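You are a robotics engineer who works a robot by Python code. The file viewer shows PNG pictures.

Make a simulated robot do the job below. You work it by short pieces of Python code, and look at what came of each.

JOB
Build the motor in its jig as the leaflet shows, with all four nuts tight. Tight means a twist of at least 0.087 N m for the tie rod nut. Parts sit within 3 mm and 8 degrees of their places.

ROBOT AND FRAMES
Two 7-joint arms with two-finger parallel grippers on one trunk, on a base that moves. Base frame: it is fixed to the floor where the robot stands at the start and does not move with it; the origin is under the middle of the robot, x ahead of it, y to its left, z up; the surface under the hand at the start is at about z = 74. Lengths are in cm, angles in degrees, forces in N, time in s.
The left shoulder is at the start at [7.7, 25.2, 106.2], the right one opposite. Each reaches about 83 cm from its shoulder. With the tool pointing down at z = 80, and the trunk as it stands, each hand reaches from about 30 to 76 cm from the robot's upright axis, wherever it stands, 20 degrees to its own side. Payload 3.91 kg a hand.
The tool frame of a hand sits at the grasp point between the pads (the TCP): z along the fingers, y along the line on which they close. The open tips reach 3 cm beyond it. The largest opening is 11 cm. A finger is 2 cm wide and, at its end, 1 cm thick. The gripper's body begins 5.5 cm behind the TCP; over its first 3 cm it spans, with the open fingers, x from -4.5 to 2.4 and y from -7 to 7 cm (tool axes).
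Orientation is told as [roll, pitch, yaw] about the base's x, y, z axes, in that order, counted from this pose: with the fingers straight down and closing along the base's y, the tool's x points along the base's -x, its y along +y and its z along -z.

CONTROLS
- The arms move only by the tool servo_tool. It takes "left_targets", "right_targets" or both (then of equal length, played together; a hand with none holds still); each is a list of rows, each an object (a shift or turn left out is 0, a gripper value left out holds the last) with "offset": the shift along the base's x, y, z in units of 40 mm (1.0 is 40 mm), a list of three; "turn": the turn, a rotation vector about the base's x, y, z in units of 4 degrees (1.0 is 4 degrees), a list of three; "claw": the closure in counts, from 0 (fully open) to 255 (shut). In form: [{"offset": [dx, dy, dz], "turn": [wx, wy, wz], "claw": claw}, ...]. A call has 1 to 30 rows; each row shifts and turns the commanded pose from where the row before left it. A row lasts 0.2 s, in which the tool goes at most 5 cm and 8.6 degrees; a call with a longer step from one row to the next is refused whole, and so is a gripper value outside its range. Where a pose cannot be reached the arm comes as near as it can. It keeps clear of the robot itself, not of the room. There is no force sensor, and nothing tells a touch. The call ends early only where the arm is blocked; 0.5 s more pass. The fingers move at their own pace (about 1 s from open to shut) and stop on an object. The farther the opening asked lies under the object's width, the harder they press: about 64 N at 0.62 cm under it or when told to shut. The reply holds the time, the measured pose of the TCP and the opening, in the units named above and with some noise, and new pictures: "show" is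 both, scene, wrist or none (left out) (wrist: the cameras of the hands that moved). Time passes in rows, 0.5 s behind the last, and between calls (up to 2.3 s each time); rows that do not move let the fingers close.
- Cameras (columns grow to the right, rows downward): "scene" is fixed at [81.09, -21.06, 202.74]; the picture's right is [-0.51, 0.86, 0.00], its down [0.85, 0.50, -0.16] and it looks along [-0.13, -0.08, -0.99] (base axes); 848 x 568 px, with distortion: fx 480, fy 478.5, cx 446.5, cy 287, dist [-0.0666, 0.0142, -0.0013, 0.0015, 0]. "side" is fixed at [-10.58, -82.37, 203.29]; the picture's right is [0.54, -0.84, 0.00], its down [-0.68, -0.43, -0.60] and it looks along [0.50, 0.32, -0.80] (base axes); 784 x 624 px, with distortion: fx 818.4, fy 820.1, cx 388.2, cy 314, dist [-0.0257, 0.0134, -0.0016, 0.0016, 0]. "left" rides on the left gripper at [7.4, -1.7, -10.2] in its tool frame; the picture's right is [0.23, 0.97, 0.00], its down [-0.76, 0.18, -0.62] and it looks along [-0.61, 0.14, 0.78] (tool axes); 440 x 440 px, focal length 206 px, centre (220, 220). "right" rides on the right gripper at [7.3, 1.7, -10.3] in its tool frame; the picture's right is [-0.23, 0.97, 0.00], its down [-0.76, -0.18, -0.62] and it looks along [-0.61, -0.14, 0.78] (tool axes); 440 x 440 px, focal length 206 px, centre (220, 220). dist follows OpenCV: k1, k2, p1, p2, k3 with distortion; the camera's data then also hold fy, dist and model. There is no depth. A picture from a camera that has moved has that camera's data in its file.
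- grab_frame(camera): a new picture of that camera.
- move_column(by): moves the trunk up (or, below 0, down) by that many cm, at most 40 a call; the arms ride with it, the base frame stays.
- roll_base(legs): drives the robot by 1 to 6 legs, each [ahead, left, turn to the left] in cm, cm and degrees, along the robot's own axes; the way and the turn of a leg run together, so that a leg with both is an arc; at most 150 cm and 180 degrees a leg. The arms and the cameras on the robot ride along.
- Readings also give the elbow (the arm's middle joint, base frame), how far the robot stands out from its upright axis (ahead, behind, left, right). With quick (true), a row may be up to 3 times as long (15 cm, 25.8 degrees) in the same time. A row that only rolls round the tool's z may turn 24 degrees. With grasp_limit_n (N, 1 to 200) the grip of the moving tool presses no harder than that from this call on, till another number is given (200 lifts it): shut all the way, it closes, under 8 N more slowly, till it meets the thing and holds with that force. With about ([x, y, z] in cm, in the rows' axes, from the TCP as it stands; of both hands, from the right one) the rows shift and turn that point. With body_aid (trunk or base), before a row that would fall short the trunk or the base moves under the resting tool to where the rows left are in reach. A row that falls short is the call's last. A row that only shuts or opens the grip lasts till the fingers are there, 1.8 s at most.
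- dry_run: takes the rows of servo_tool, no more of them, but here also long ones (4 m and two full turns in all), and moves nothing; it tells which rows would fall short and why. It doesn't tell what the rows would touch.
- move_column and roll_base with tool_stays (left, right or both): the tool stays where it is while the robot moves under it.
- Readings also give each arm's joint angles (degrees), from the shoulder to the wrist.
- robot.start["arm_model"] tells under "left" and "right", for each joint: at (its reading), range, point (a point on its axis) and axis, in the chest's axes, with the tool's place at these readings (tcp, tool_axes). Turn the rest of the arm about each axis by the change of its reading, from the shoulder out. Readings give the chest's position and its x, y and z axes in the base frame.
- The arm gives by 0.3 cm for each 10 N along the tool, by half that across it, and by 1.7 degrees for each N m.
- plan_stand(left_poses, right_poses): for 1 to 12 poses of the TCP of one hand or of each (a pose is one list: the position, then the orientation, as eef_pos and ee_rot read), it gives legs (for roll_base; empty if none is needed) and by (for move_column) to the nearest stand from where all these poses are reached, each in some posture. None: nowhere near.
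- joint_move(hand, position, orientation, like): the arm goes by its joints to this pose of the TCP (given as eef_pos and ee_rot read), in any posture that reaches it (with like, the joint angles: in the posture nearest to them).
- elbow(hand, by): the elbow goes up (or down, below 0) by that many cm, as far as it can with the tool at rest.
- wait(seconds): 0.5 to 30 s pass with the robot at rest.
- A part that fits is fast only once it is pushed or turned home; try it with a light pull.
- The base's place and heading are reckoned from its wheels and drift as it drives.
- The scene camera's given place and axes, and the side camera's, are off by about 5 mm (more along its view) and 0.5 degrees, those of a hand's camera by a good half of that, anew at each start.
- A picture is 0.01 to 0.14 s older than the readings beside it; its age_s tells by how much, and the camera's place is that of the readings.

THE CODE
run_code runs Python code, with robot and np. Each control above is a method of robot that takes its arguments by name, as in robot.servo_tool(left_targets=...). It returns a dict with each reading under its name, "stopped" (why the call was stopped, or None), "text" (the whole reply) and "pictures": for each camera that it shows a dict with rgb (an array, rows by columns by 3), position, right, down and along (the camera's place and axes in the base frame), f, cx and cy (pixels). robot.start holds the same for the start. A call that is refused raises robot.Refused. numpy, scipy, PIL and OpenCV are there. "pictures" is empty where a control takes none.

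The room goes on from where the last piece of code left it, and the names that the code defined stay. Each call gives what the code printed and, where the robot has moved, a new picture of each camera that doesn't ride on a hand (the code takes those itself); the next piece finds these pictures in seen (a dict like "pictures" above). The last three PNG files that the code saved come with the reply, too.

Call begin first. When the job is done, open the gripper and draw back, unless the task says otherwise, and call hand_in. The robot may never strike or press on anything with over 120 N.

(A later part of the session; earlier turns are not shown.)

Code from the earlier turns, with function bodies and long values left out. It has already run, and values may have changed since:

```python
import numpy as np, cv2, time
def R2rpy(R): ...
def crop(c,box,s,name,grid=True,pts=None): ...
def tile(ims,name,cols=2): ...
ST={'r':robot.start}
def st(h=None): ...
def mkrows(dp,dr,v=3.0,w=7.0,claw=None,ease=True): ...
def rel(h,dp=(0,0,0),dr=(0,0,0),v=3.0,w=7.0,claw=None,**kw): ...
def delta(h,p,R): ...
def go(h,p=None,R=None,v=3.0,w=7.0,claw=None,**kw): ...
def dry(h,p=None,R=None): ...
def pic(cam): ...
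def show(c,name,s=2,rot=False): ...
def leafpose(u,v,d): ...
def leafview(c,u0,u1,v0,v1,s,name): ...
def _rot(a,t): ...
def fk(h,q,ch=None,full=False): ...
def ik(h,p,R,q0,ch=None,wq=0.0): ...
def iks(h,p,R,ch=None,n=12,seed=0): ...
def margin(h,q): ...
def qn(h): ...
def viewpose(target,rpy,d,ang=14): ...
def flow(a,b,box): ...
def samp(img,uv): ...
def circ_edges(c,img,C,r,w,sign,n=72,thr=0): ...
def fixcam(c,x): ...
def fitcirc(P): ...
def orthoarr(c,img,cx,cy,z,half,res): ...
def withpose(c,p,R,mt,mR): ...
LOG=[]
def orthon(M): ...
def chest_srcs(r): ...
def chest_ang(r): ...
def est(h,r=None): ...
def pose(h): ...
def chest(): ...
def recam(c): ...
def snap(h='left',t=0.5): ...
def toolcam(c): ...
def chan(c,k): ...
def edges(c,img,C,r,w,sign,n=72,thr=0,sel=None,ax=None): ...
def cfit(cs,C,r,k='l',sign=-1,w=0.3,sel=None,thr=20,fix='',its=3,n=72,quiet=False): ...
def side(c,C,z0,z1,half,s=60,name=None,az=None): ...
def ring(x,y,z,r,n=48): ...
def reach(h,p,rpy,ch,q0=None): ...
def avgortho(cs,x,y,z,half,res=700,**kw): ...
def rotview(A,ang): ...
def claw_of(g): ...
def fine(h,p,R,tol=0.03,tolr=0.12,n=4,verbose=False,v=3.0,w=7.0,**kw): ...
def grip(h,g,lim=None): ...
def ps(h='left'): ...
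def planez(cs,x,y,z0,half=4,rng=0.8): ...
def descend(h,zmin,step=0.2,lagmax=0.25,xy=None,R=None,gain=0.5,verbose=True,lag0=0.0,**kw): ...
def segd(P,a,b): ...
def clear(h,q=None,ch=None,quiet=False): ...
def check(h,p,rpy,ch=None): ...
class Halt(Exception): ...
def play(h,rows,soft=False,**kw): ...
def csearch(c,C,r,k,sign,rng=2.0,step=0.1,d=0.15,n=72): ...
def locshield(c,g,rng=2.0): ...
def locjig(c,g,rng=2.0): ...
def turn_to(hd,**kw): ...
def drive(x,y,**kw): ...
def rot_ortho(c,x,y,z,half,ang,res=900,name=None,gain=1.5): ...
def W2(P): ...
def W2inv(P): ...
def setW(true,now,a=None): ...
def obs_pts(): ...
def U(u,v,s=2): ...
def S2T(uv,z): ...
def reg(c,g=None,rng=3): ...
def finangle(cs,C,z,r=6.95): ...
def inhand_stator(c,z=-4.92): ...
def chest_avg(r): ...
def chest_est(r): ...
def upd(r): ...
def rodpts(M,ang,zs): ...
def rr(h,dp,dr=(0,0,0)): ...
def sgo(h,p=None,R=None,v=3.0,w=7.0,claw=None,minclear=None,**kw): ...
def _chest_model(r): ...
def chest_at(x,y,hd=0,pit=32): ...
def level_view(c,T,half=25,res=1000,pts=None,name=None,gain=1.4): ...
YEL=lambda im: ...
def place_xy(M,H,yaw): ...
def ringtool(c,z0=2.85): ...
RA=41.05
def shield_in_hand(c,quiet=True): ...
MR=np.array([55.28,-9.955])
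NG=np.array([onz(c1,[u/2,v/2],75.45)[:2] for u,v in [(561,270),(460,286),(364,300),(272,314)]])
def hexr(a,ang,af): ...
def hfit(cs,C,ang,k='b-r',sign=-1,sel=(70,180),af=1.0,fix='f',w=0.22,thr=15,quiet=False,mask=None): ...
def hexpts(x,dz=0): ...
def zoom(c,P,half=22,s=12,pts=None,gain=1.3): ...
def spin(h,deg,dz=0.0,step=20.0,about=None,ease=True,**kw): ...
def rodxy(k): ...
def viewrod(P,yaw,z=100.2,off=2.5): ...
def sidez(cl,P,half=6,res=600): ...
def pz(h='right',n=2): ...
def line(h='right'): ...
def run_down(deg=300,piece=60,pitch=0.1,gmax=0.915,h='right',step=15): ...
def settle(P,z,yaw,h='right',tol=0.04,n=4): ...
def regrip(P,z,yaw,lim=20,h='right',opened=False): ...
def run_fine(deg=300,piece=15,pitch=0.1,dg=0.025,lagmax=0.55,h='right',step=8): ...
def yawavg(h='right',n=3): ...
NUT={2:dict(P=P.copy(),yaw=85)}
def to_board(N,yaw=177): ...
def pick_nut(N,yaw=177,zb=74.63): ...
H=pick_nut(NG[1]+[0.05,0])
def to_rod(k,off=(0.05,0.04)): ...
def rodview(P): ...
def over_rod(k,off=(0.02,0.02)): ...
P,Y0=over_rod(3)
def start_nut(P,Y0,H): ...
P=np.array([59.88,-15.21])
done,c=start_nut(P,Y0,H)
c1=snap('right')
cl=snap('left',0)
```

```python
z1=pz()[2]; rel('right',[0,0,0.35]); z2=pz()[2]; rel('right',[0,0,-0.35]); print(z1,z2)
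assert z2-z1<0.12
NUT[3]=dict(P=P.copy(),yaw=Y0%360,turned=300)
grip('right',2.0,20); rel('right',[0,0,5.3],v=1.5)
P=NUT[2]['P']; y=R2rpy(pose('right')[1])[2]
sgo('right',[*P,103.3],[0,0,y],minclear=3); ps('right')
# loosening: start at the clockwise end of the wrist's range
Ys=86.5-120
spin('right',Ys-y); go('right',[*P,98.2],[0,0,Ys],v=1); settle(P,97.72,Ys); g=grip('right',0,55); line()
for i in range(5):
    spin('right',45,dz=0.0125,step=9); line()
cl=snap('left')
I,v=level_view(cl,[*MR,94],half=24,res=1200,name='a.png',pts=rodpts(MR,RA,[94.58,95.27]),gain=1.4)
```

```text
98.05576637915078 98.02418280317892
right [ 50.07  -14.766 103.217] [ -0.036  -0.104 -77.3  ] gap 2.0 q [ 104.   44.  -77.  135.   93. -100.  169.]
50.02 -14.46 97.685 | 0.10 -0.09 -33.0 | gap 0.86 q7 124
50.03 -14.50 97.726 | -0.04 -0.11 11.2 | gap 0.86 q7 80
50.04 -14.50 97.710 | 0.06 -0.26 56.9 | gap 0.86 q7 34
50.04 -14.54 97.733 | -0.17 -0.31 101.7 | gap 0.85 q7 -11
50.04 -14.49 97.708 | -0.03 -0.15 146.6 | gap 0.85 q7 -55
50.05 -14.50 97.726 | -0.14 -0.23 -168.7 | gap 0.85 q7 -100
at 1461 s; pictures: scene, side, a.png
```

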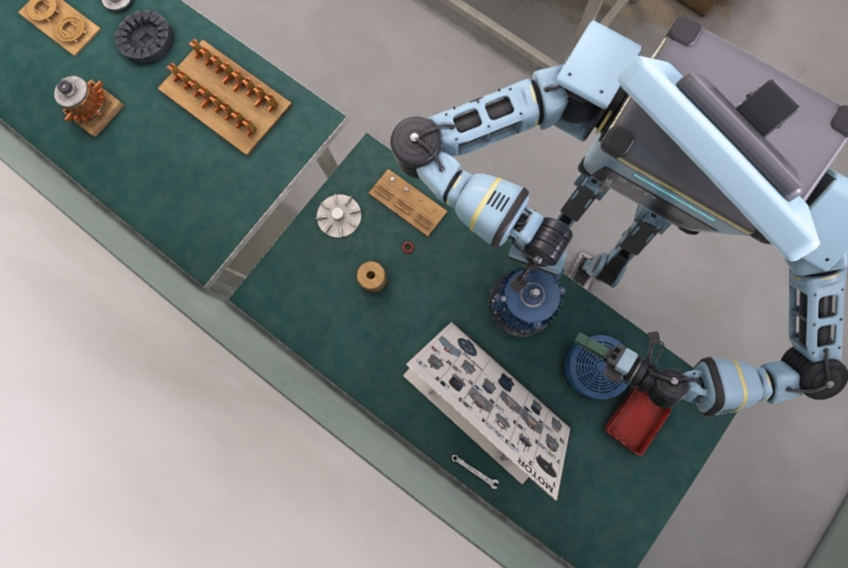

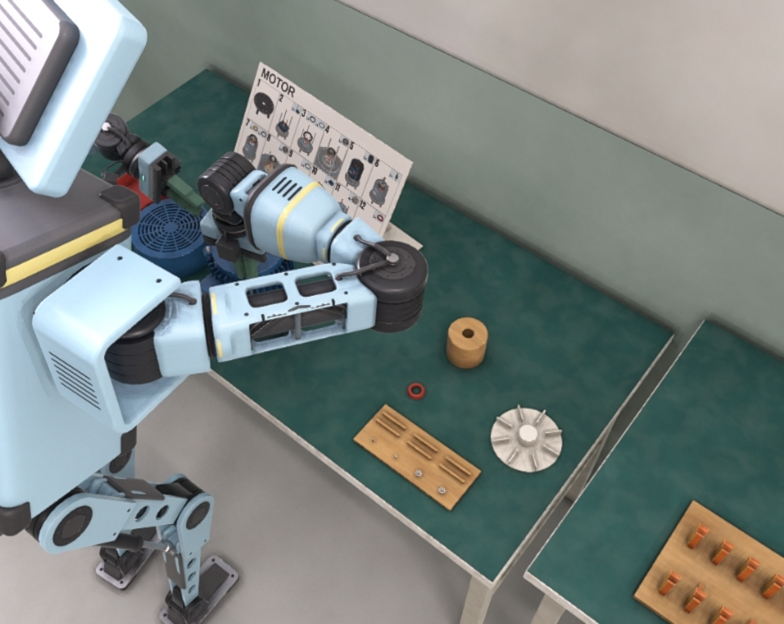

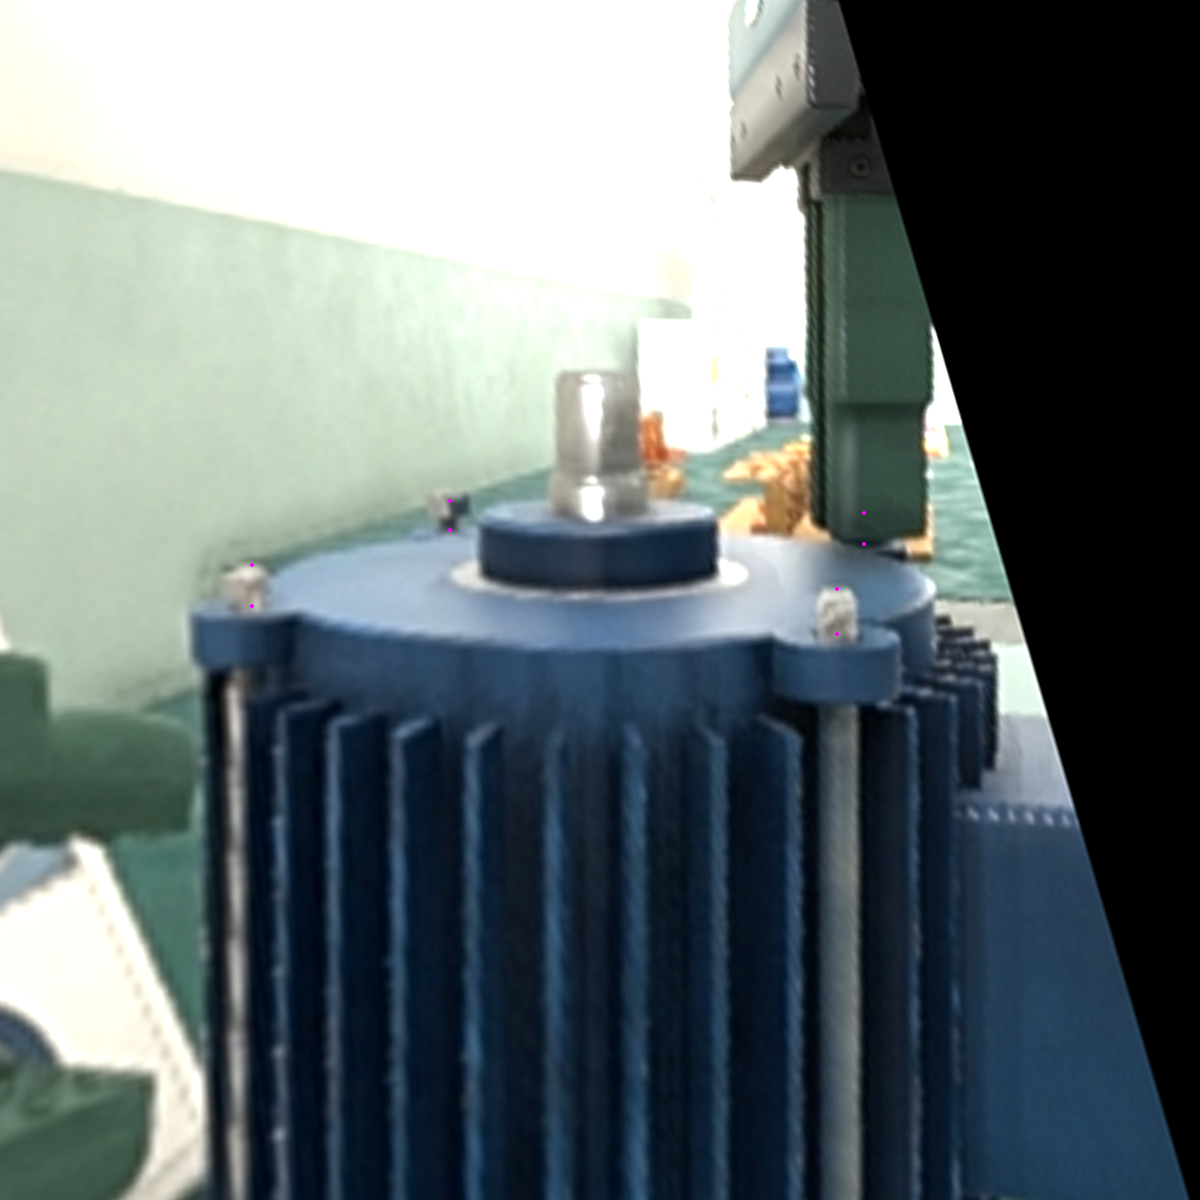

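```python
cflat=cl
spin('right',-75,dz=-0.02,step=12); line()
NUT[2].update(yaw=116.5,turned=1801)
grip('right',2.0,20); rel('right',[0,0,2.5],v=1); cl=snap('left')
im=[sidez(cflat,rodxy(0),8),sidez(cl,rodxy(0),8)]
to_board(NG[2]+[0.05,-0.1])
H=pick_nut(NG[2]+[0.05,-0.1]); print({k:H[k] for k in('zbot','off','gap')})
im+= [zoom(H['c0'],H['x'][:3],half=20,s=12,pts=hexpts(H['x'])),zoom(toolcam(H['c']),[0,0,2.55],half=20,s=12,pts=hexpts([0,0,H['zbot']-0.52,90,1.0]))]
tile(im,'b.png',2)
assert 0.85<H['gap']<0.97
P,Y0=to_rod(0,(0.02,0.0)); print(P,Y0); c1=rodview(P)
```

```text
50.01 -14.46 97.720 | -0.01 0.01 116.3 | gap 0.85 q7 -25
right [ 44.266 -53.687  79.849] [  0.183   0.159 177.068] gap 2.18 q [  75.   97.  -96.  110.   78.  -49. -158.]
hex [44.382, -53.684, 75.21, 90.889, 1.0] n 44 med 0.019
hex [44.374, -53.697, 75.21, 88.426, 1.0] n 44 med 0.022
78.20(0.04|44.47,-53.72) 78.09(0.02|44.41,-53.68) 77.96(0.00|44.49,-53.63) 77.88(0.02|44.30,-53.69) 77.80(0.03|44.42,-53.79) 77.66(0.00|44.41,-53.65) 77.67(0.10|44.38,-53.66) 77.56(0.10|44.32,-53.68) 77.56(0.20|44.40,-53.71) 77.58(0.28|44.44,-53.72)
hex [44.419, -53.702, 75.161, 87.838, 1.0] n 44 med 0.015
board 74.58134467855994 tcp [ 44.377 -53.728  77.701] nut-tcp [0.044 0.025]
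gap 0.91 nut bottom in tool 3.12
{'zbot': np.float64(3.1212076588229394), 'off': array([ 0.043, -0.026]), 'gap': 0.91}
right [ 60.553  -5.381 100.887] [  -0.129    0.04  -130.121] gap 0.91 q [ 105.   25.  -81.  106.   86.  -98. -148.]
[60.579 -5.358] 230
at 1499 s; pictures: scene, side, b.png, a.png
```

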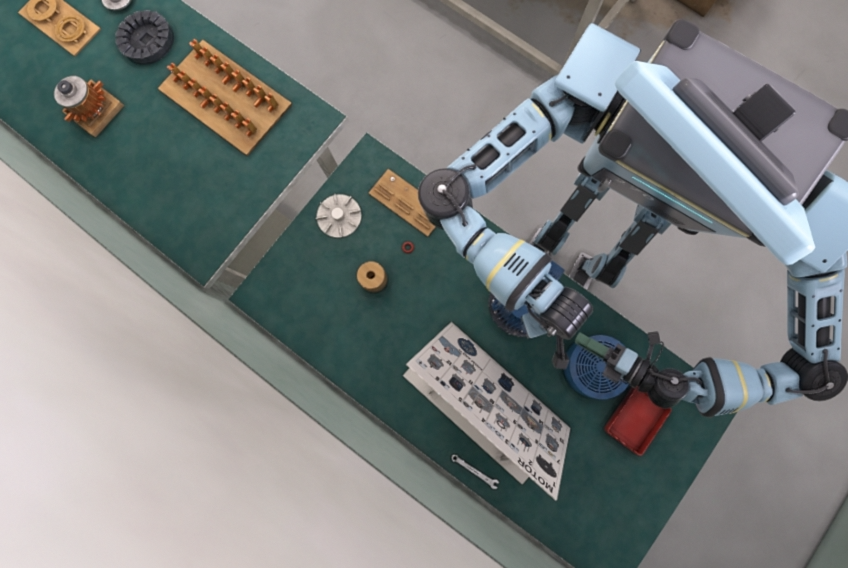

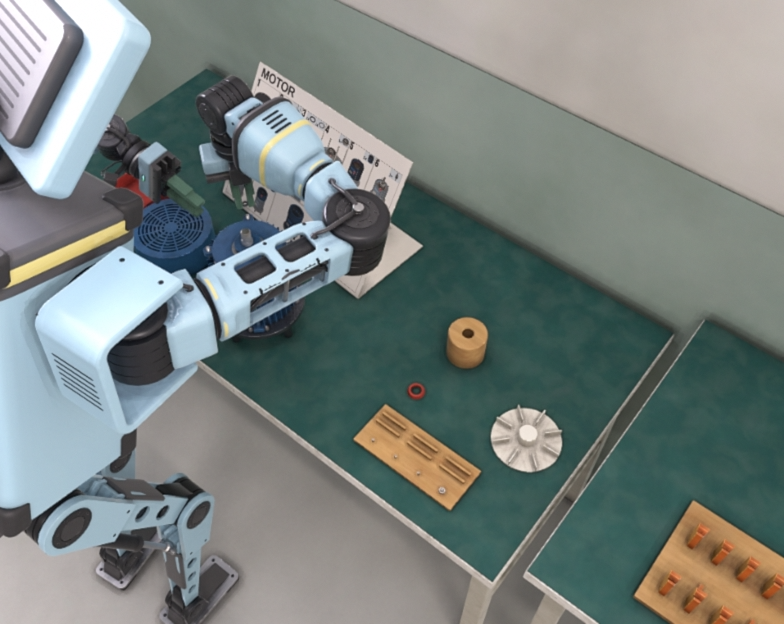

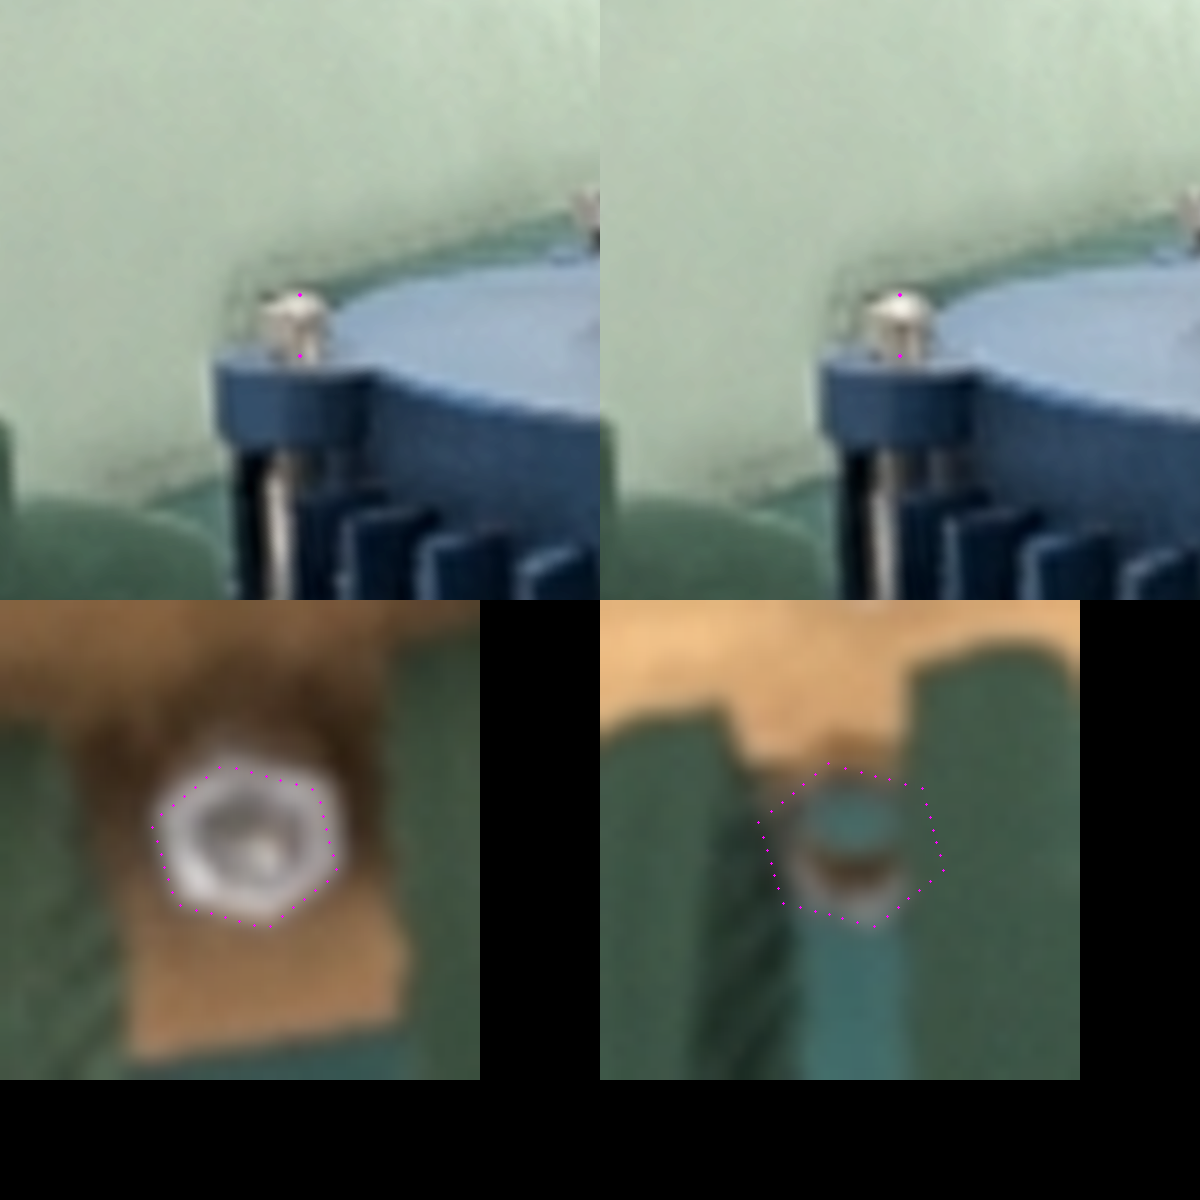

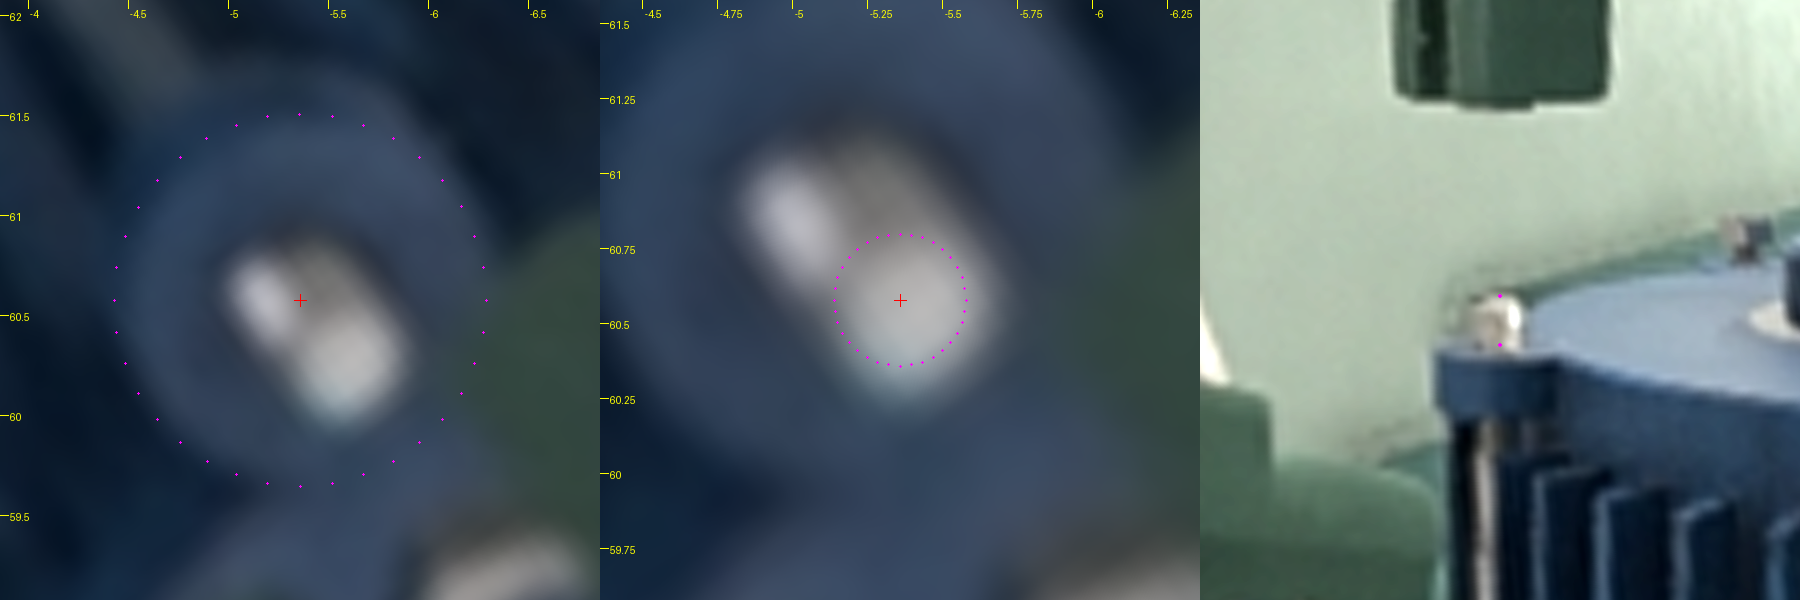

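```python
def start_nut(P,Y0,H):
    xy=place_xy(P,[H['off'][0]*0.7,0],Y0)
    go('right',[*xy,99.0],[0,0,Y0],v=0.7); settle(xy,98.8,Y0,n=2,tol=0.05)
    z,lag=descend('right',97.7,0.08,0.17,xy=xy,R=[0,0,Y0])
    z0=pz()[2]; zb=z0-H['zbot']; print('nut bottom at %.2f'%zb); c=snap('right',0)
    if not 94.93<zb<95.16: return None,c
    done,g=run_down(piece=60,pitch=0.0,gmax=H['gap']+0.04,step=12)
    z1=pz()[2]; rel('right',[0,0,0.45]); z2=pz()[2]; rel('right',[0,0,-0.35]); print('turned',done,'z',z0,z1,'pulled',z2)
    return (done if z2-z1<0.13 else None),c
P=np.array([60.56,-5.38]); done,c=start_nut(P,Y0,H); print(done)
c1=snap('right'); cl=snap('left',0)
tile([zoom(toolcam(k),[0,0,2.6],half=25,s=12,pts=hexpts([0,0,2.6,90,1.0])) for k in (c,c1)]+[sidez(cl,P)],'a.png',3)
```

```text
98.70(-0.03|60.51,-5.41) 98.63(-0.02|60.51,-5.41) 98.51(-0.06|60.50,-5.39) 98.44(-0.05|60.50,-5.40) 98.32(-0.09|60.48,-5.40) 98.19(-0.14|60.46,-5.39) 98.14(-0.11|60.56,-5.40) 98.13(-0.04|60.58,-5.41) 98.16(0.07|60.56,-5.36) 98.10(0.09|60.51,-5.38) 98.10(0.17|60.56,-5.40) 98.10(0.25|60.60,-5.47)
nut bottom at 94.98
    170.3:98.05/0.91 110.2:98.04/0.91 50.2:98.01/0.91 -9.9:98.00/0.91 -69.9:97.97/0.91
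turned 300 z 98.10210333417326 97.98783200402089 pulled 97.97118221527784
300
at 1522 s; pictures: scene, side, a.png
```

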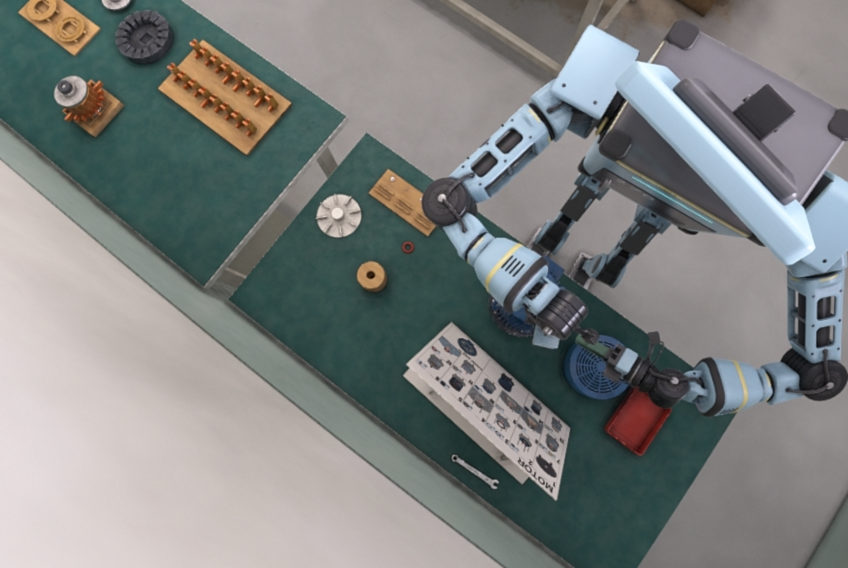

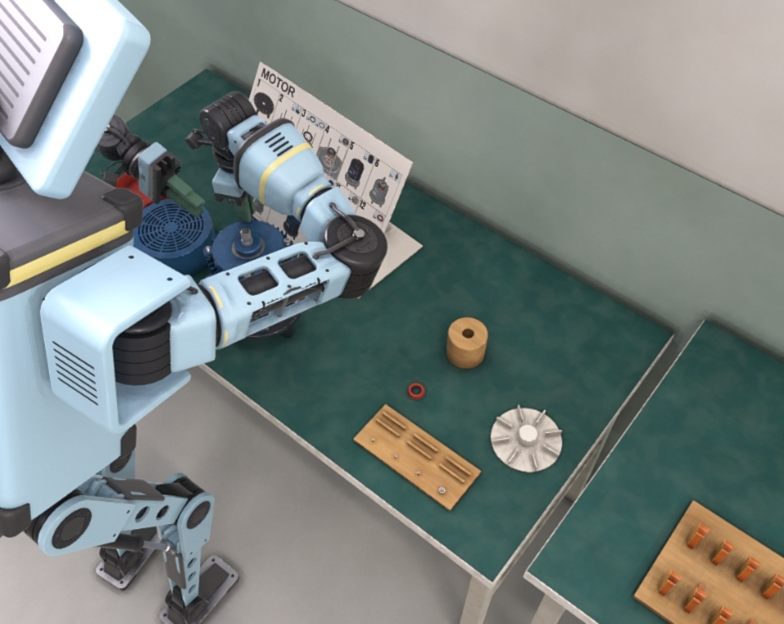

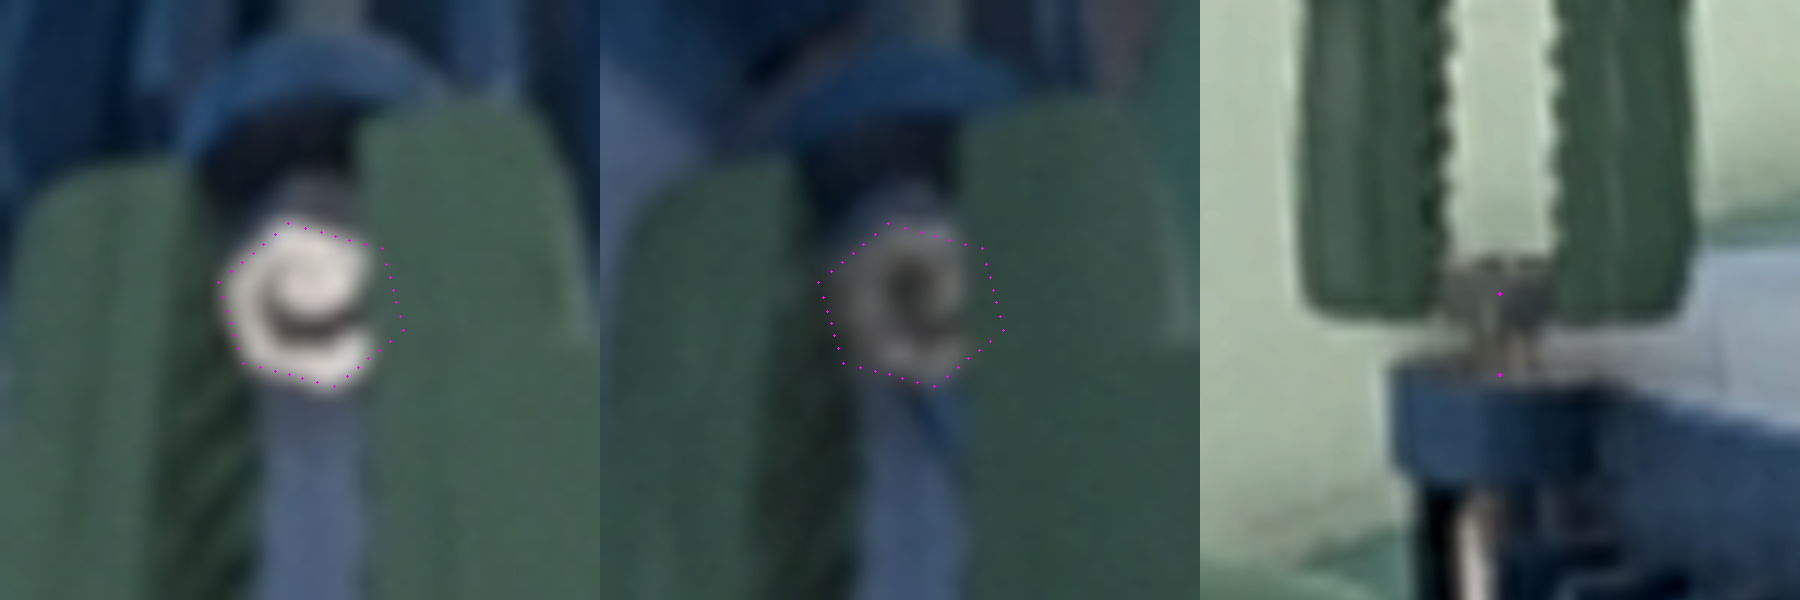

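```python
def run_to_seat(k,zb0,maxdeg=2400):
    n=NUT[k]; P=n['P']; Y=n['Y0']
    while n['turned']<maxdeg:
        zb=zb0-0.1*n['turned']/360; z=max(zb+3.13,zb0-0.505+3.15)
        g=regrip(P,z,Y); assert 0.86<g<0.97
        if n['turned']<1450: done,g1=run_down(piece=75,gmax=g+0.025)
        else: done,g1,lag=run_fine(piece=15,pitch=0.06 if n['turned']<1700 else 0.0,lagmax=0.7)
        n['turned']+=done; n['yaw']=(Y-done)%360
        if done<300 or g1>g+0.025: break
    print(k,n)
NUT[0]=dict(P=P.copy(),Y0=Y0,turned=300)
run_to_seat(0,94.99)
cl=snap('left')
I,v=level_view(cl,[*MR,94],half=24,res=1200,name='a.png',pts=rodpts(MR,RA,[94.58,95.27]),gain=1.4)
```

```text
regrip at [60.53 -5.33 98.06] gap 0.92
    154.8:98.03/0.92 79.8:98.00/0.92 4.9:98.00/0.92 -70.2:98.03/0.92
   regrip at [60.58 -5.37 97.93] gap 0.96
    155.0:97.85/0.95 80.2:97.84/0.96 4.9:97.86/0.96 -70.2:97.89/0.96
   regrip at [60.49 -5.32 97.9 ] gap 0.93
    154.6:97.90/0.93 79.8:97.90/0.93 4.5:97.83/0.93 -70.4:97.82/0.93
   regrip at [60.57 -5.42 97.77] gap 0.93
    155.0:97.78/0.93 79.9:97.80/0.93 4.7:97.73/0.93 -69.8:97.75/0.93
   regrip at [60.52 -5.5  97.72] gap 0.96
    15:0.2/97.72/0.96 30:-0.0/97.75/0.96 45:-0.2/97.73/0.96 60:0.0/97.73/0.96 75:-0.2/97.71/0.96 90:0.1/97.68/0.96 105:-0.4/97.69/0.96 120:-0.1/97.77/0.96 135:-0.2/97.73/0.96 150:-0.3/97.76/0.96 165:-0.4/97.71/0.96 180:0.1/97.75/0.96 195:-0.3/97.67/0.96 210:-0.1/97.73/0.96 225:-0.3/97.66/0.96 240:-0.1/97.73/0.96 255:-0.1/97.69/0.96 270:-0.3/97.64/0.96 285:-0.2/97.62/0.96 300:-0.0/97.68/0.96
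   regrip at [60.52 -5.39 97.62] gap 0.95
    15:-0.2/97.61/0.95 30:0.1/97.64/0.95 45:0.4/97.64/0.94 60:0.2/97.61/0.98
0 {'P': array([60.56, -5.38]), 'Y0': 230, 'turned': 1860, 'yaw': 170}
at 1647 s; pictures: scene, side, a.png
```

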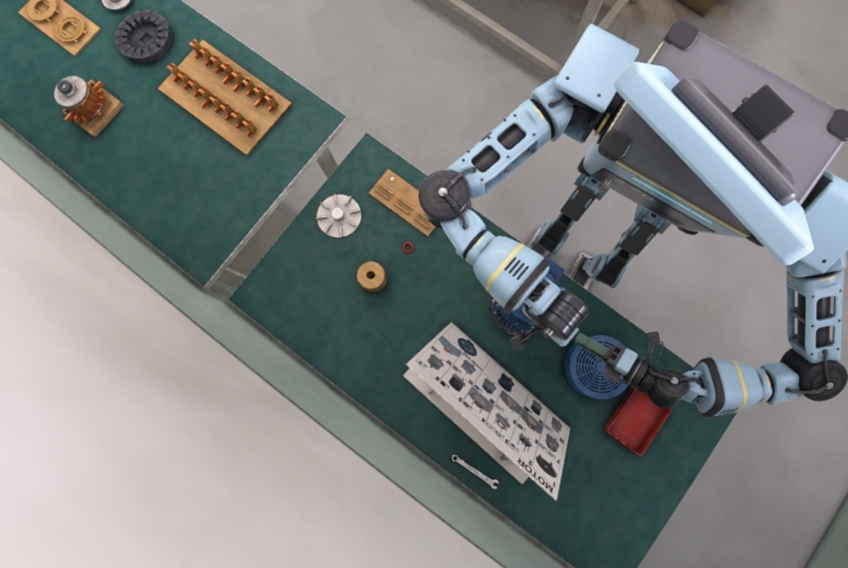

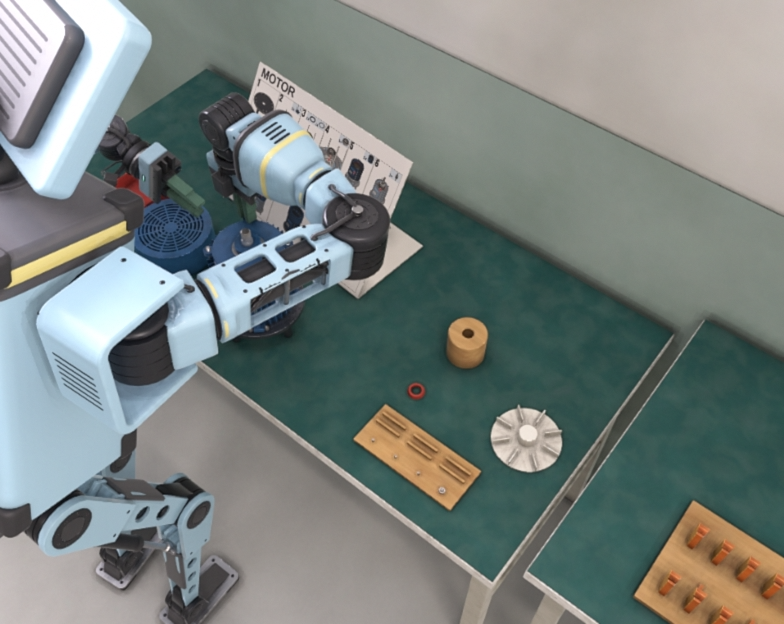

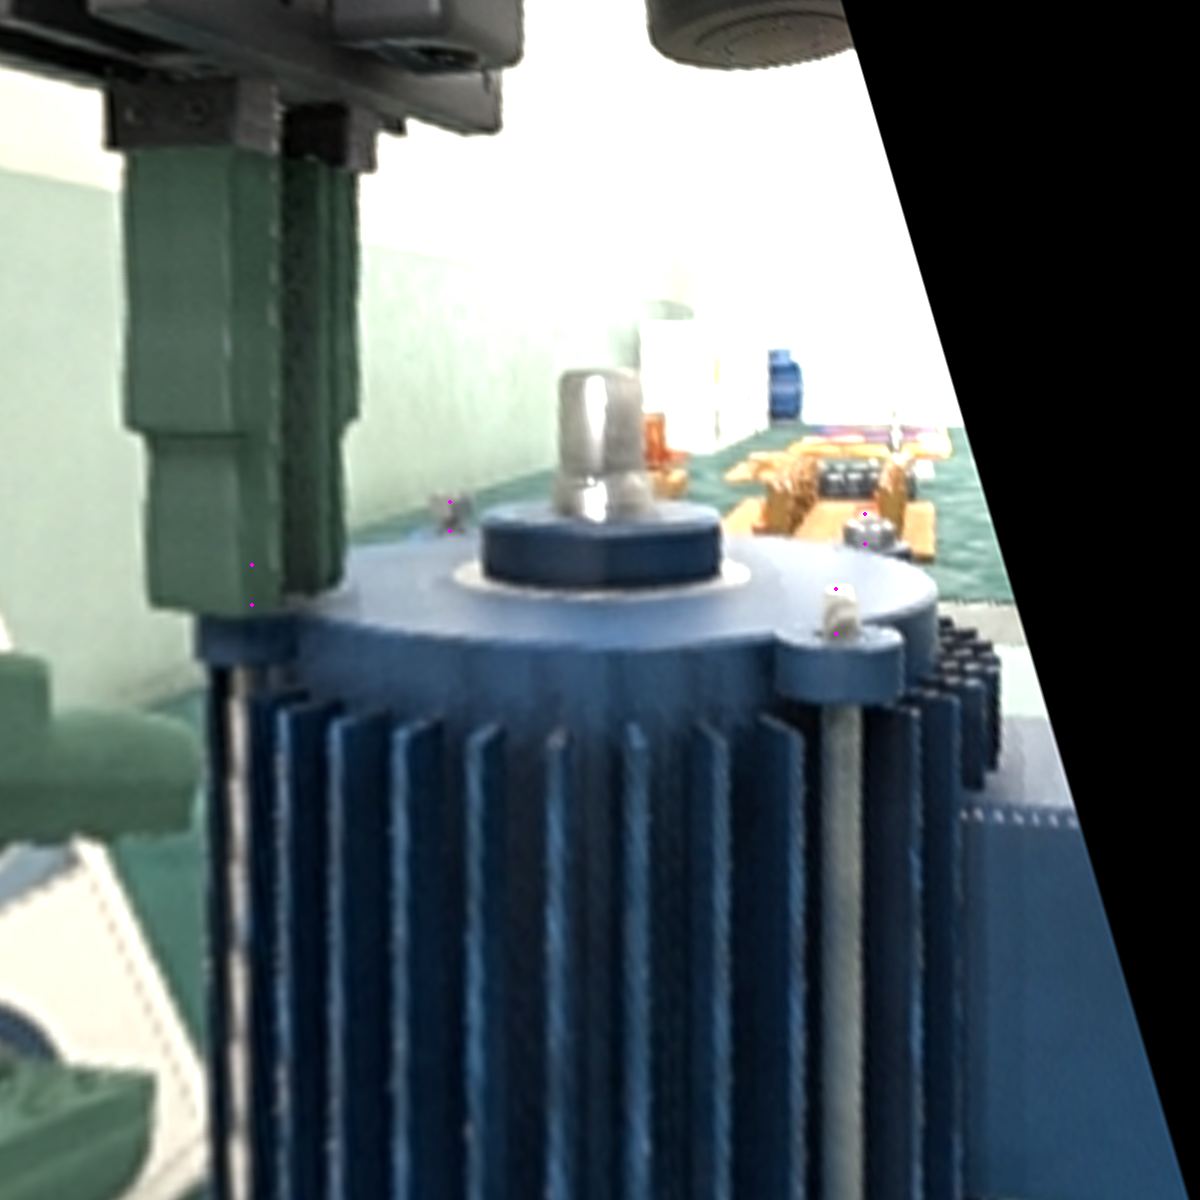

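```python
def visit(k,ztop=95.08,guess=None):
    n=NUT[k]; P=n['P']
    if ST['r']['right_finger_gap']<1.5: grip('right',2.0,20)
    p=pose('right')[0]; y=R2rpy(pose('right')[1])[2]
    if np.linalg.norm(p[:2]-P)>1:
        if p[2]<102.6: rel('right',[0,0,103.0-p[2]],v=1.5)
        if abs(qn('right')[6])>135: d=-np.sign(qn('right')[6])*-40; spin('right',d); y+=d
        sgo('right',[*P,103.0],[0,0,y],minclear=3)
    d=round(qn('right')[6]+125); Y=y+d
    if abs(d)>0: spin('right',d)
    go('right',[*P,100.0],[0,0,Y],v=1.2); c=snap('right')
    g=n['yaw']+90 if guess is None else guess
    x=hfit([c],[*P,ztop],g,k='r',fix='zf',sel=(50,180),thr=10); x2=hfit([c],x[:3],x[3]+15,k='r',fix='zf',sel=(50,180),thr=10,quiet=True)
    Yg=Y+((x[3]-90-Y+30)%60-30); print('rod',k,'expected yaw',n['yaw']%60,'seen',(x[3]-90)%60,(x2[3]-90)%60,'-> grip yaw',Yg)
    return Yg,x,c
NUT[0]['yaw']=170+10; NUT[0]['turned']=1850; NUT[0]['zg']=97.64
Yg,x,c=visit(2); im=[zoom(c,x[:3],half=20,s=12,pts=hexpts(x))]
P=NUT[2]['P']; Yg=Yg+((NUT[2]['yaw']-Yg+30)%60-30)
spin('right',(Yg-R2rpy(pose('right')[1])[2]+180)%360-180)
g=regrip(P,97.70,Yg,opened=True); assert 0.86<g<0.97
done,g1,lag=run_fine(deg=200,piece=10,pitch=0.0,lagmax=0.7)
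NUT[2].update(yaw=(Yg-done+10)%360,turned=NUT[2]['turned']+done-10,zg=97.70); print(NUT[2])
Yg,x,c=visit(3,ztop=95.5); im.append(zoom(c,x[:3],half=20,s=12,pts=hexpts(x))); tile(im,'a.png')
```

```text
hex [50.088, -14.494, 95.08, 212.685, 1.0] n 52 med 0.022
rod 2 expected yaw 56.5 seen 2.6849227738321417 4.5085936958717525 -> grip yaw 242.68492277383214
   regrip at [ 50.05 -14.61  97.75] gap 0.94
    10:0.3/97.75/0.95 20:0.1/97.73/0.94 30:0.4/97.74/1.03
{'P': array([ 50.05, -14.51]), 'yaw': np.float64(216.5), 'turned': 1821, 'zg': 97.7}
hex [59.852, -15.215, 95.5, 313.78, 1.0] n 52 med 0.014
rod 3 expected yaw 42.72646119165961 seen 43.780069328775085 43.782004898688854 -> grip yaw -136.2199306712249
at 1674 s; pictures: scene, side, a.png
```

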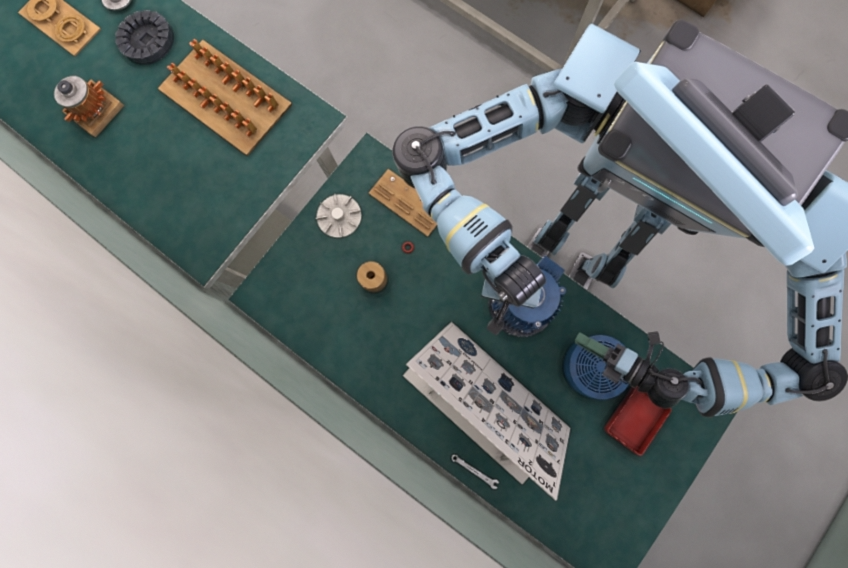

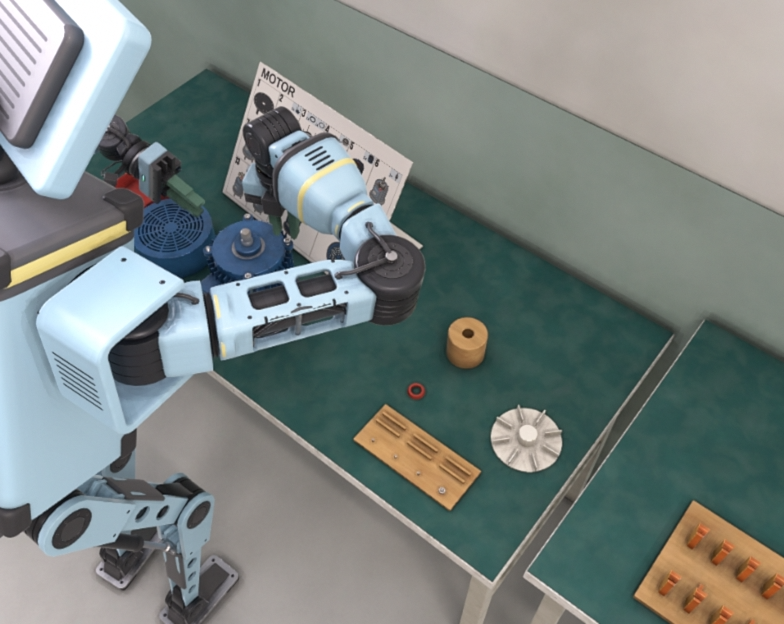

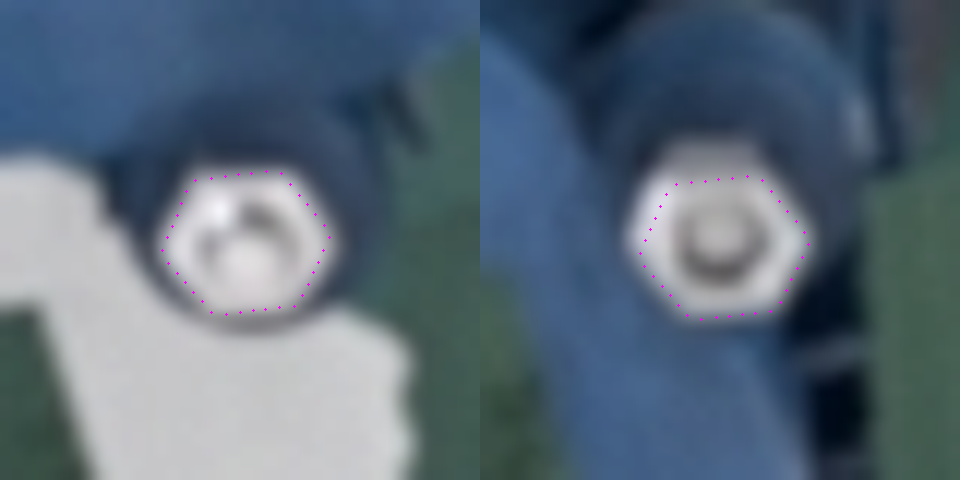

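```python
NUT[3]['Y0']=223.0; NUT[3]['P']=np.array([59.88,-15.19])
spin('right',(223.0-R2rpy(pose('right')[1])[2]+180)%360-180)
run_to_seat(3,95.03)
cl=snap('left')
I,v=level_view(cl,[*MR,94],half=24,res=1000,name='a.png',pts=rodpts(MR,RA,[94.58,95.27]),gain=1.4)
```

```text
regrip at [ 59.87 -15.16  98.05] gap 0.94
    148.2:98.06/0.94 73.0:98.07/0.94 -2.2:98.03/0.94 -76.8:98.24/0.00
   regrip at [ 59.91 -15.22  98.  ] gap 1.03
Traceback (most recent call last):
  File "code168", line 3, in <module>
    run_to_seat(3,95.03)
    ~~~~~~~~~~~^^^^^^^^^
  File "code166", line 5, in run_to_seat
    g=regrip(P,z,Y); assert 0.86<g<0.97
                            ^^^^^^^^^^^
AssertionError
at 1697 s; pictures: scene, side
```

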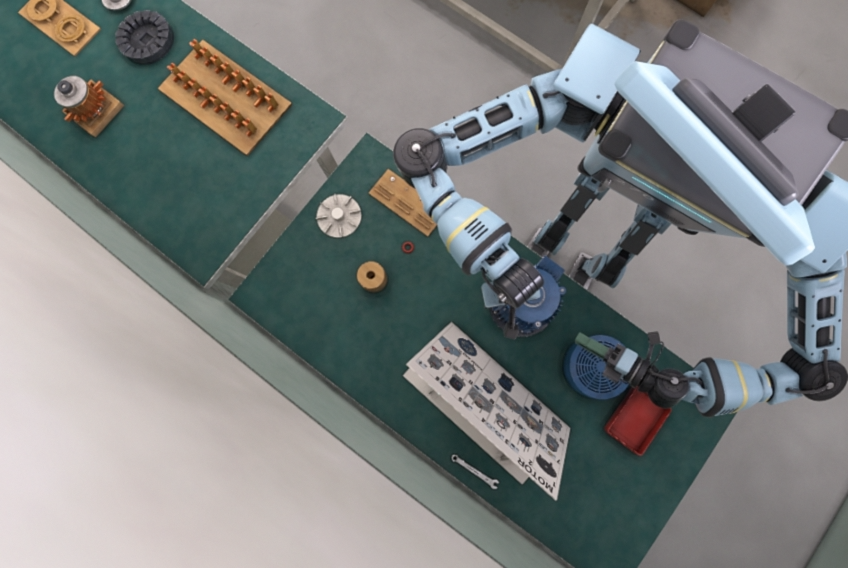

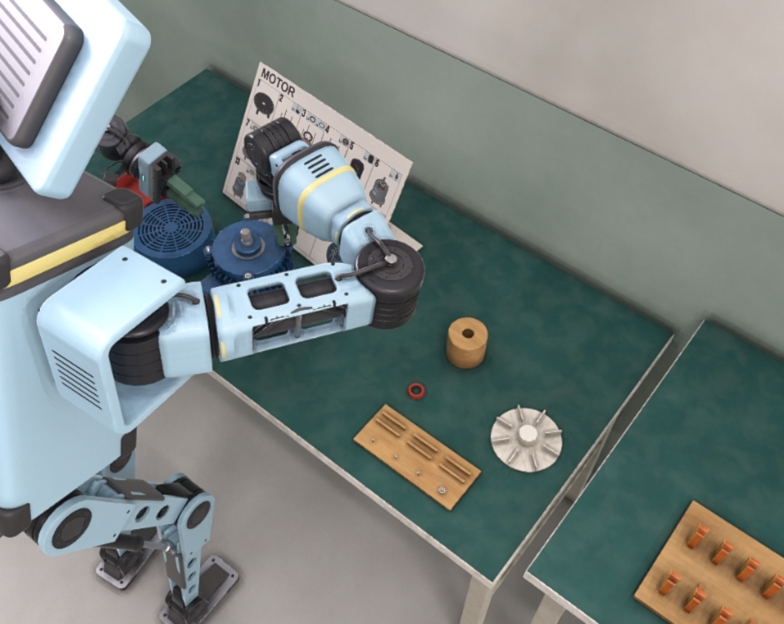

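```python
P=NUT[3]['P']
grip('right',2.0,20); rel('right',[0,0,2.2],v=1); c1=snap('right'); cl=snap('left',0); ps('right')
spin('right',-180); c2=snap('right')
x=hfit([c1,c2],[*P,95.4],0,k='r',fix='f',sel=(50,180),thr=10); x=hfit([c1,c2],x[:3],x[3]+20,k='r',fix='f',sel=(50,180),thr=10)
tile([zoom(c,x[:3],half=20,s=15,pts=hexpts(x)) for c in (c1,c2)]+[sidez(cl,P,4)],'a.png',3)
for r in LOG[-75:-1:1]:
    p,R=est('right',r); 
    if r['t']<1692: print('%.1f'%r['t'],p.round(2),R2rpy(R).round(1),r['right_finger_gap'],r['chest position'])
```

```text
right [ 59.879 -15.294 100.263] [  -0.181   -0.025 -137.088] gap 1.94 q [ 104.   42.  -80.  116.   87.  -96. -148.]
hex [59.814, -15.217, 95.421, -27.803, 1.0] n 104 med 0.026
hex [59.814, -15.217, 95.421, -27.777, 1.0] n 104 med 0.026
1641.6 [60.52 -5.39 97.61] [  -0.    0. -130.] 0.95 [19.57, 0.77, 119.54]
1642.1 [60.52 -5.39 97.61] [  -0.    0. -130.] 0.95 [19.57, 0.77, 119.54]
1642.7 [60.52 -5.39 97.61] [  -0.    0. -130.] 0.95 [19.57, 0.77, 119.54]
1643.6 [60.52 -5.38 97.61] [   0.1    0.  -145.2] 0.95 [19.56, 0.76, 119.54]
1644.5 [60.57 -5.31 97.64] [   0.4    0.2 -159.9] 0.95 [19.65, 0.81, 119.41]
1645.3 [60.52 -5.33 97.64] [   0.4    0.3 -174.7] 0.94 [19.65, 0.82, 119.41]
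1646.2 [60.53 -5.38 97.61] [  0.4   0.2 170.2] 0.98 [19.67, 0.82, 119.41]
1646.7 [60.49 -5.31 97.62] [  0.3   0.2 170.2] 0.98 [19.66, 0.81, 119.41]
1647.4 [60.54 -5.33 97.62] [  0.4   0.2 170.1] 1.96 [19.65, 0.84, 119.41]
1647.9 [60.54 -5.33 97.62] [  0.4   0.2 170.1] 1.96 [19.65, 0.84, 119.41]
1649.3 [ 60.57  -5.27 103.  ] [  0.3   0.2 170.2] 1.96 [19.64, 0.85, 119.46]
1651.0 [ 49.87 -14.43 102.96] [ -0.1  -0.1 170.1] 1.96 [19.64, 0.85, 119.46]
1652.2 [ 50.   -14.51 103.  ] [  -0.    -0.1 -142.2] 1.96 [19.41, 0.88, 119.73]
1653.2 [ 50.07 -14.58  99.93] [  -0.1   -0.1 -141.7] 1.96 [19.41, 0.88, 119.73]
1653.7 [ 50.07 -14.58  99.93] [  -0.1   -0.1 -141.7] 1.96 [19.4, 0.88, 119.73]
1654.3 [ 50.08 -14.55  99.93] [  -0.    -0.  -123.4] 1.96 [19.4, 0.88, 119.73]
1655.5 [ 50.05 -14.47  97.89] [  -0.1   -0.1 -123.6] 1.96 [19.4, 0.88, 119.73]
1656.0 [ 50.05 -14.47  97.88] [  -0.1   -0.1 -123.6] 1.96 [19.4, 0.88, 119.73]
1656.5 [ 50.05 -14.47  97.88] [  -0.1   -0.1 -123.6] 1.96 [19.4, 0.88, 119.73]
1657.1 [ 50.04 -14.45  97.74] [  -0.1   -0.  -123.7] 1.96 [19.4, 0.88, 119.73]
1657.6 [ 50.04 -14.45  97.74] [  -0.1   -0.  -123.7] 1.96 [19.4, 0.88, 119.73]
1658.1 [ 50.04 -14.45  97.74] [  -0.1   -0.  -123.7] 1.96 [19.4, 0.88, 119.73]
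1658.6 [ 50.08 -14.5   97.63] [  -0.1   -0.1 -123.7] 1.96 [19.4, 0.88, 119.73]
1659.1 [ 50.08 -14.5   97.63] [  -0.1   -0.1 -123.7] 1.96 [19.4, 0.88, 119.73]
1659.6 [ 50.08 -14.54  97.63] [  -0.1   -0.2 -123.7] 1.96 [19.4, 0.88, 119.73]
1660.4 [ 50.06 -14.51  97.73] [  -0.1   -0.  -123.1] 1.96 [19.4, 0.88, 119.73]
1660.9 [ 50.11 -14.52  97.73] [  -0.1   -0.1 -123.2] 1.96 [19.4, 0.88, 119.73]
1661.4 [ 50.11 -14.52  97.73] [  -0.1   -0.1 -123.2] 1.96 [19.4, 0.88, 119.73]
1661.8 [ 50.05 -14.61  97.74] [  -0.    -0.1 -123.8] 1.96 [19.4, 0.88, 119.73]
1662.3 [ 50.07 -14.59  97.78] [  -0.     0.  -123.8] 1.96 [19.4, 0.88, 119.73]
1662.8 [ 50.05 -14.61  97.73] [  -0.    -0.1 -123.8] 1.96 [19.4, 0.88, 119.73]
1664.0 [ 49.97 -14.53  97.8 ] [  -0.1    0.  -123.6] 0.94 [19.39, 0.89, 119.73]
1664.5 [ 50.   -14.6   97.74] [  -0.2   -0.1 -123.8] 0.94 [19.39, 0.89, 119.73]
1665.0 [ 50.   -14.6   97.74] [  -0.2   -0.1 -123.8] 0.94 [19.39, 0.89, 119.73]
1665.9 [ 50.02 -14.57  97.75] [  -0.2    0.1 -133.5] 0.95 [19.47, 0.83, 119.7]
1666.9 [ 49.99 -14.55  97.73] [  -0.2   -0.1 -143.6] 0.94 [19.49, 0.85, 119.7]
1667.7 [ 49.99 -14.59  97.74] [  -0.3   -0.1 -153.3] 1.03 [19.44, 0.88, 119.71]
1668.3 [ 50.02 -14.59  97.73] [   0.1    0.1 -153.5] 2.04 [19.48, 0.84, 119.7]
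1668.8 [ 50.01 -14.58  97.73] [   0.1    0.1 -153.3] 2.04 [19.47, 0.84, 119.7]
1670.4 [ 49.93 -14.55 103.03] [   0.1    0.2 -153.4] 2.04 [19.48, 0.75, 119.75]
1671.7 [ 59.95 -15.2  103.  ] [   0.     0.  -153.4] 2.04 [19.48, 0.76, 119.75]
1672.4 [ 59.91 -15.19 102.93] [  -0.2    0.  -160.7] 2.04 [19.52, 0.79, 119.58]
1673.5 [ 59.93 -15.22 100.03] [  -0.2   -0.1 -160.1] 2.04 [19.52, 0.78, 119.59]
1674.0 [ 59.93 -15.22 100.03] [  -0.2   -0.1 -160.1] 2.04 [19.52, 0.78, 119.59]
1675.0 [ 59.93 -15.22 100.07] [  -0.1   -0.  -137.1] 2.04 [19.52, 0.78, 119.59]
1675.2 [ 59.93 -15.22 100.07] [  -0.1   -0.  -137.2] 2.04 [19.52, 0.78, 119.59]
1675.7 [ 59.93 -15.22 100.07] [  -0.1   -0.  -137.3] 2.04 [19.52, 0.78, 119.59]
1676.8 [ 59.86 -15.13  98.12] [  -0.2   -0.1 -137.3] 2.04 [19.52, 0.78, 119.59]
1677.3 [ 59.86 -15.13  98.12] [  -0.2   -0.1 -137.3] 2.04 [19.52, 0.78, 119.59]
1677.8 [ 59.86 -15.13  98.12] [  -0.2   -0.1 -137.3] 2.04 [19.52, 0.78, 119.59]
1678.3 [ 59.86 -15.11  98.06] [  -0.2    0.  -136.8] 2.04 [19.52, 0.78, 119.59]
1678.8 [ 59.88 -15.18  98.05] [  -0.2   -0.  -136.9] 2.04 [19.52, 0.78, 119.59]
1679.3 [ 59.88 -15.18  98.05] [  -0.2   -0.  -136.9] 2.04 [19.52, 0.78, 119.59]
1680.5 [ 59.86 -15.11  98.06] [  -0.2    0.  -136.8] 0.94 [19.52, 0.79, 119.59]
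1681.0 [ 59.86 -15.11  98.06] [  -0.2    0.  -136.8] 0.94 [19.52, 0.79, 119.59]
1683.1 [ 59.86 -15.22  98.06] [  0.2  -0.  148.2] 0.94 [19.52, 0.82, 119.71]
1684.8 [ 59.8  -15.23  98.07] [ 0.1  0.2 73. ] 0.94 [19.5, 0.81, 119.71]
1686.3 [ 59.77 -15.2   98.03] [ 0.   0.2 -2.2] 0.94 [19.51, 0.83, 119.66]
1688.3 [ 59.79 -15.24  98.24] [  0.1   0.2 -76.8] 0.0 [19.64, 0.8, 119.45]
1689.0 [ 59.87 -15.25  98.15] [  0.2   0.2 -76.8] 1.99 [19.63, 0.78, 119.45]
1689.5 [ 59.85 -15.18  98.15] [  0.2   0.2 -76.7] 1.99 [19.65, 0.79, 119.45]
at 1703 s; pictures: scene, side, a.png
```

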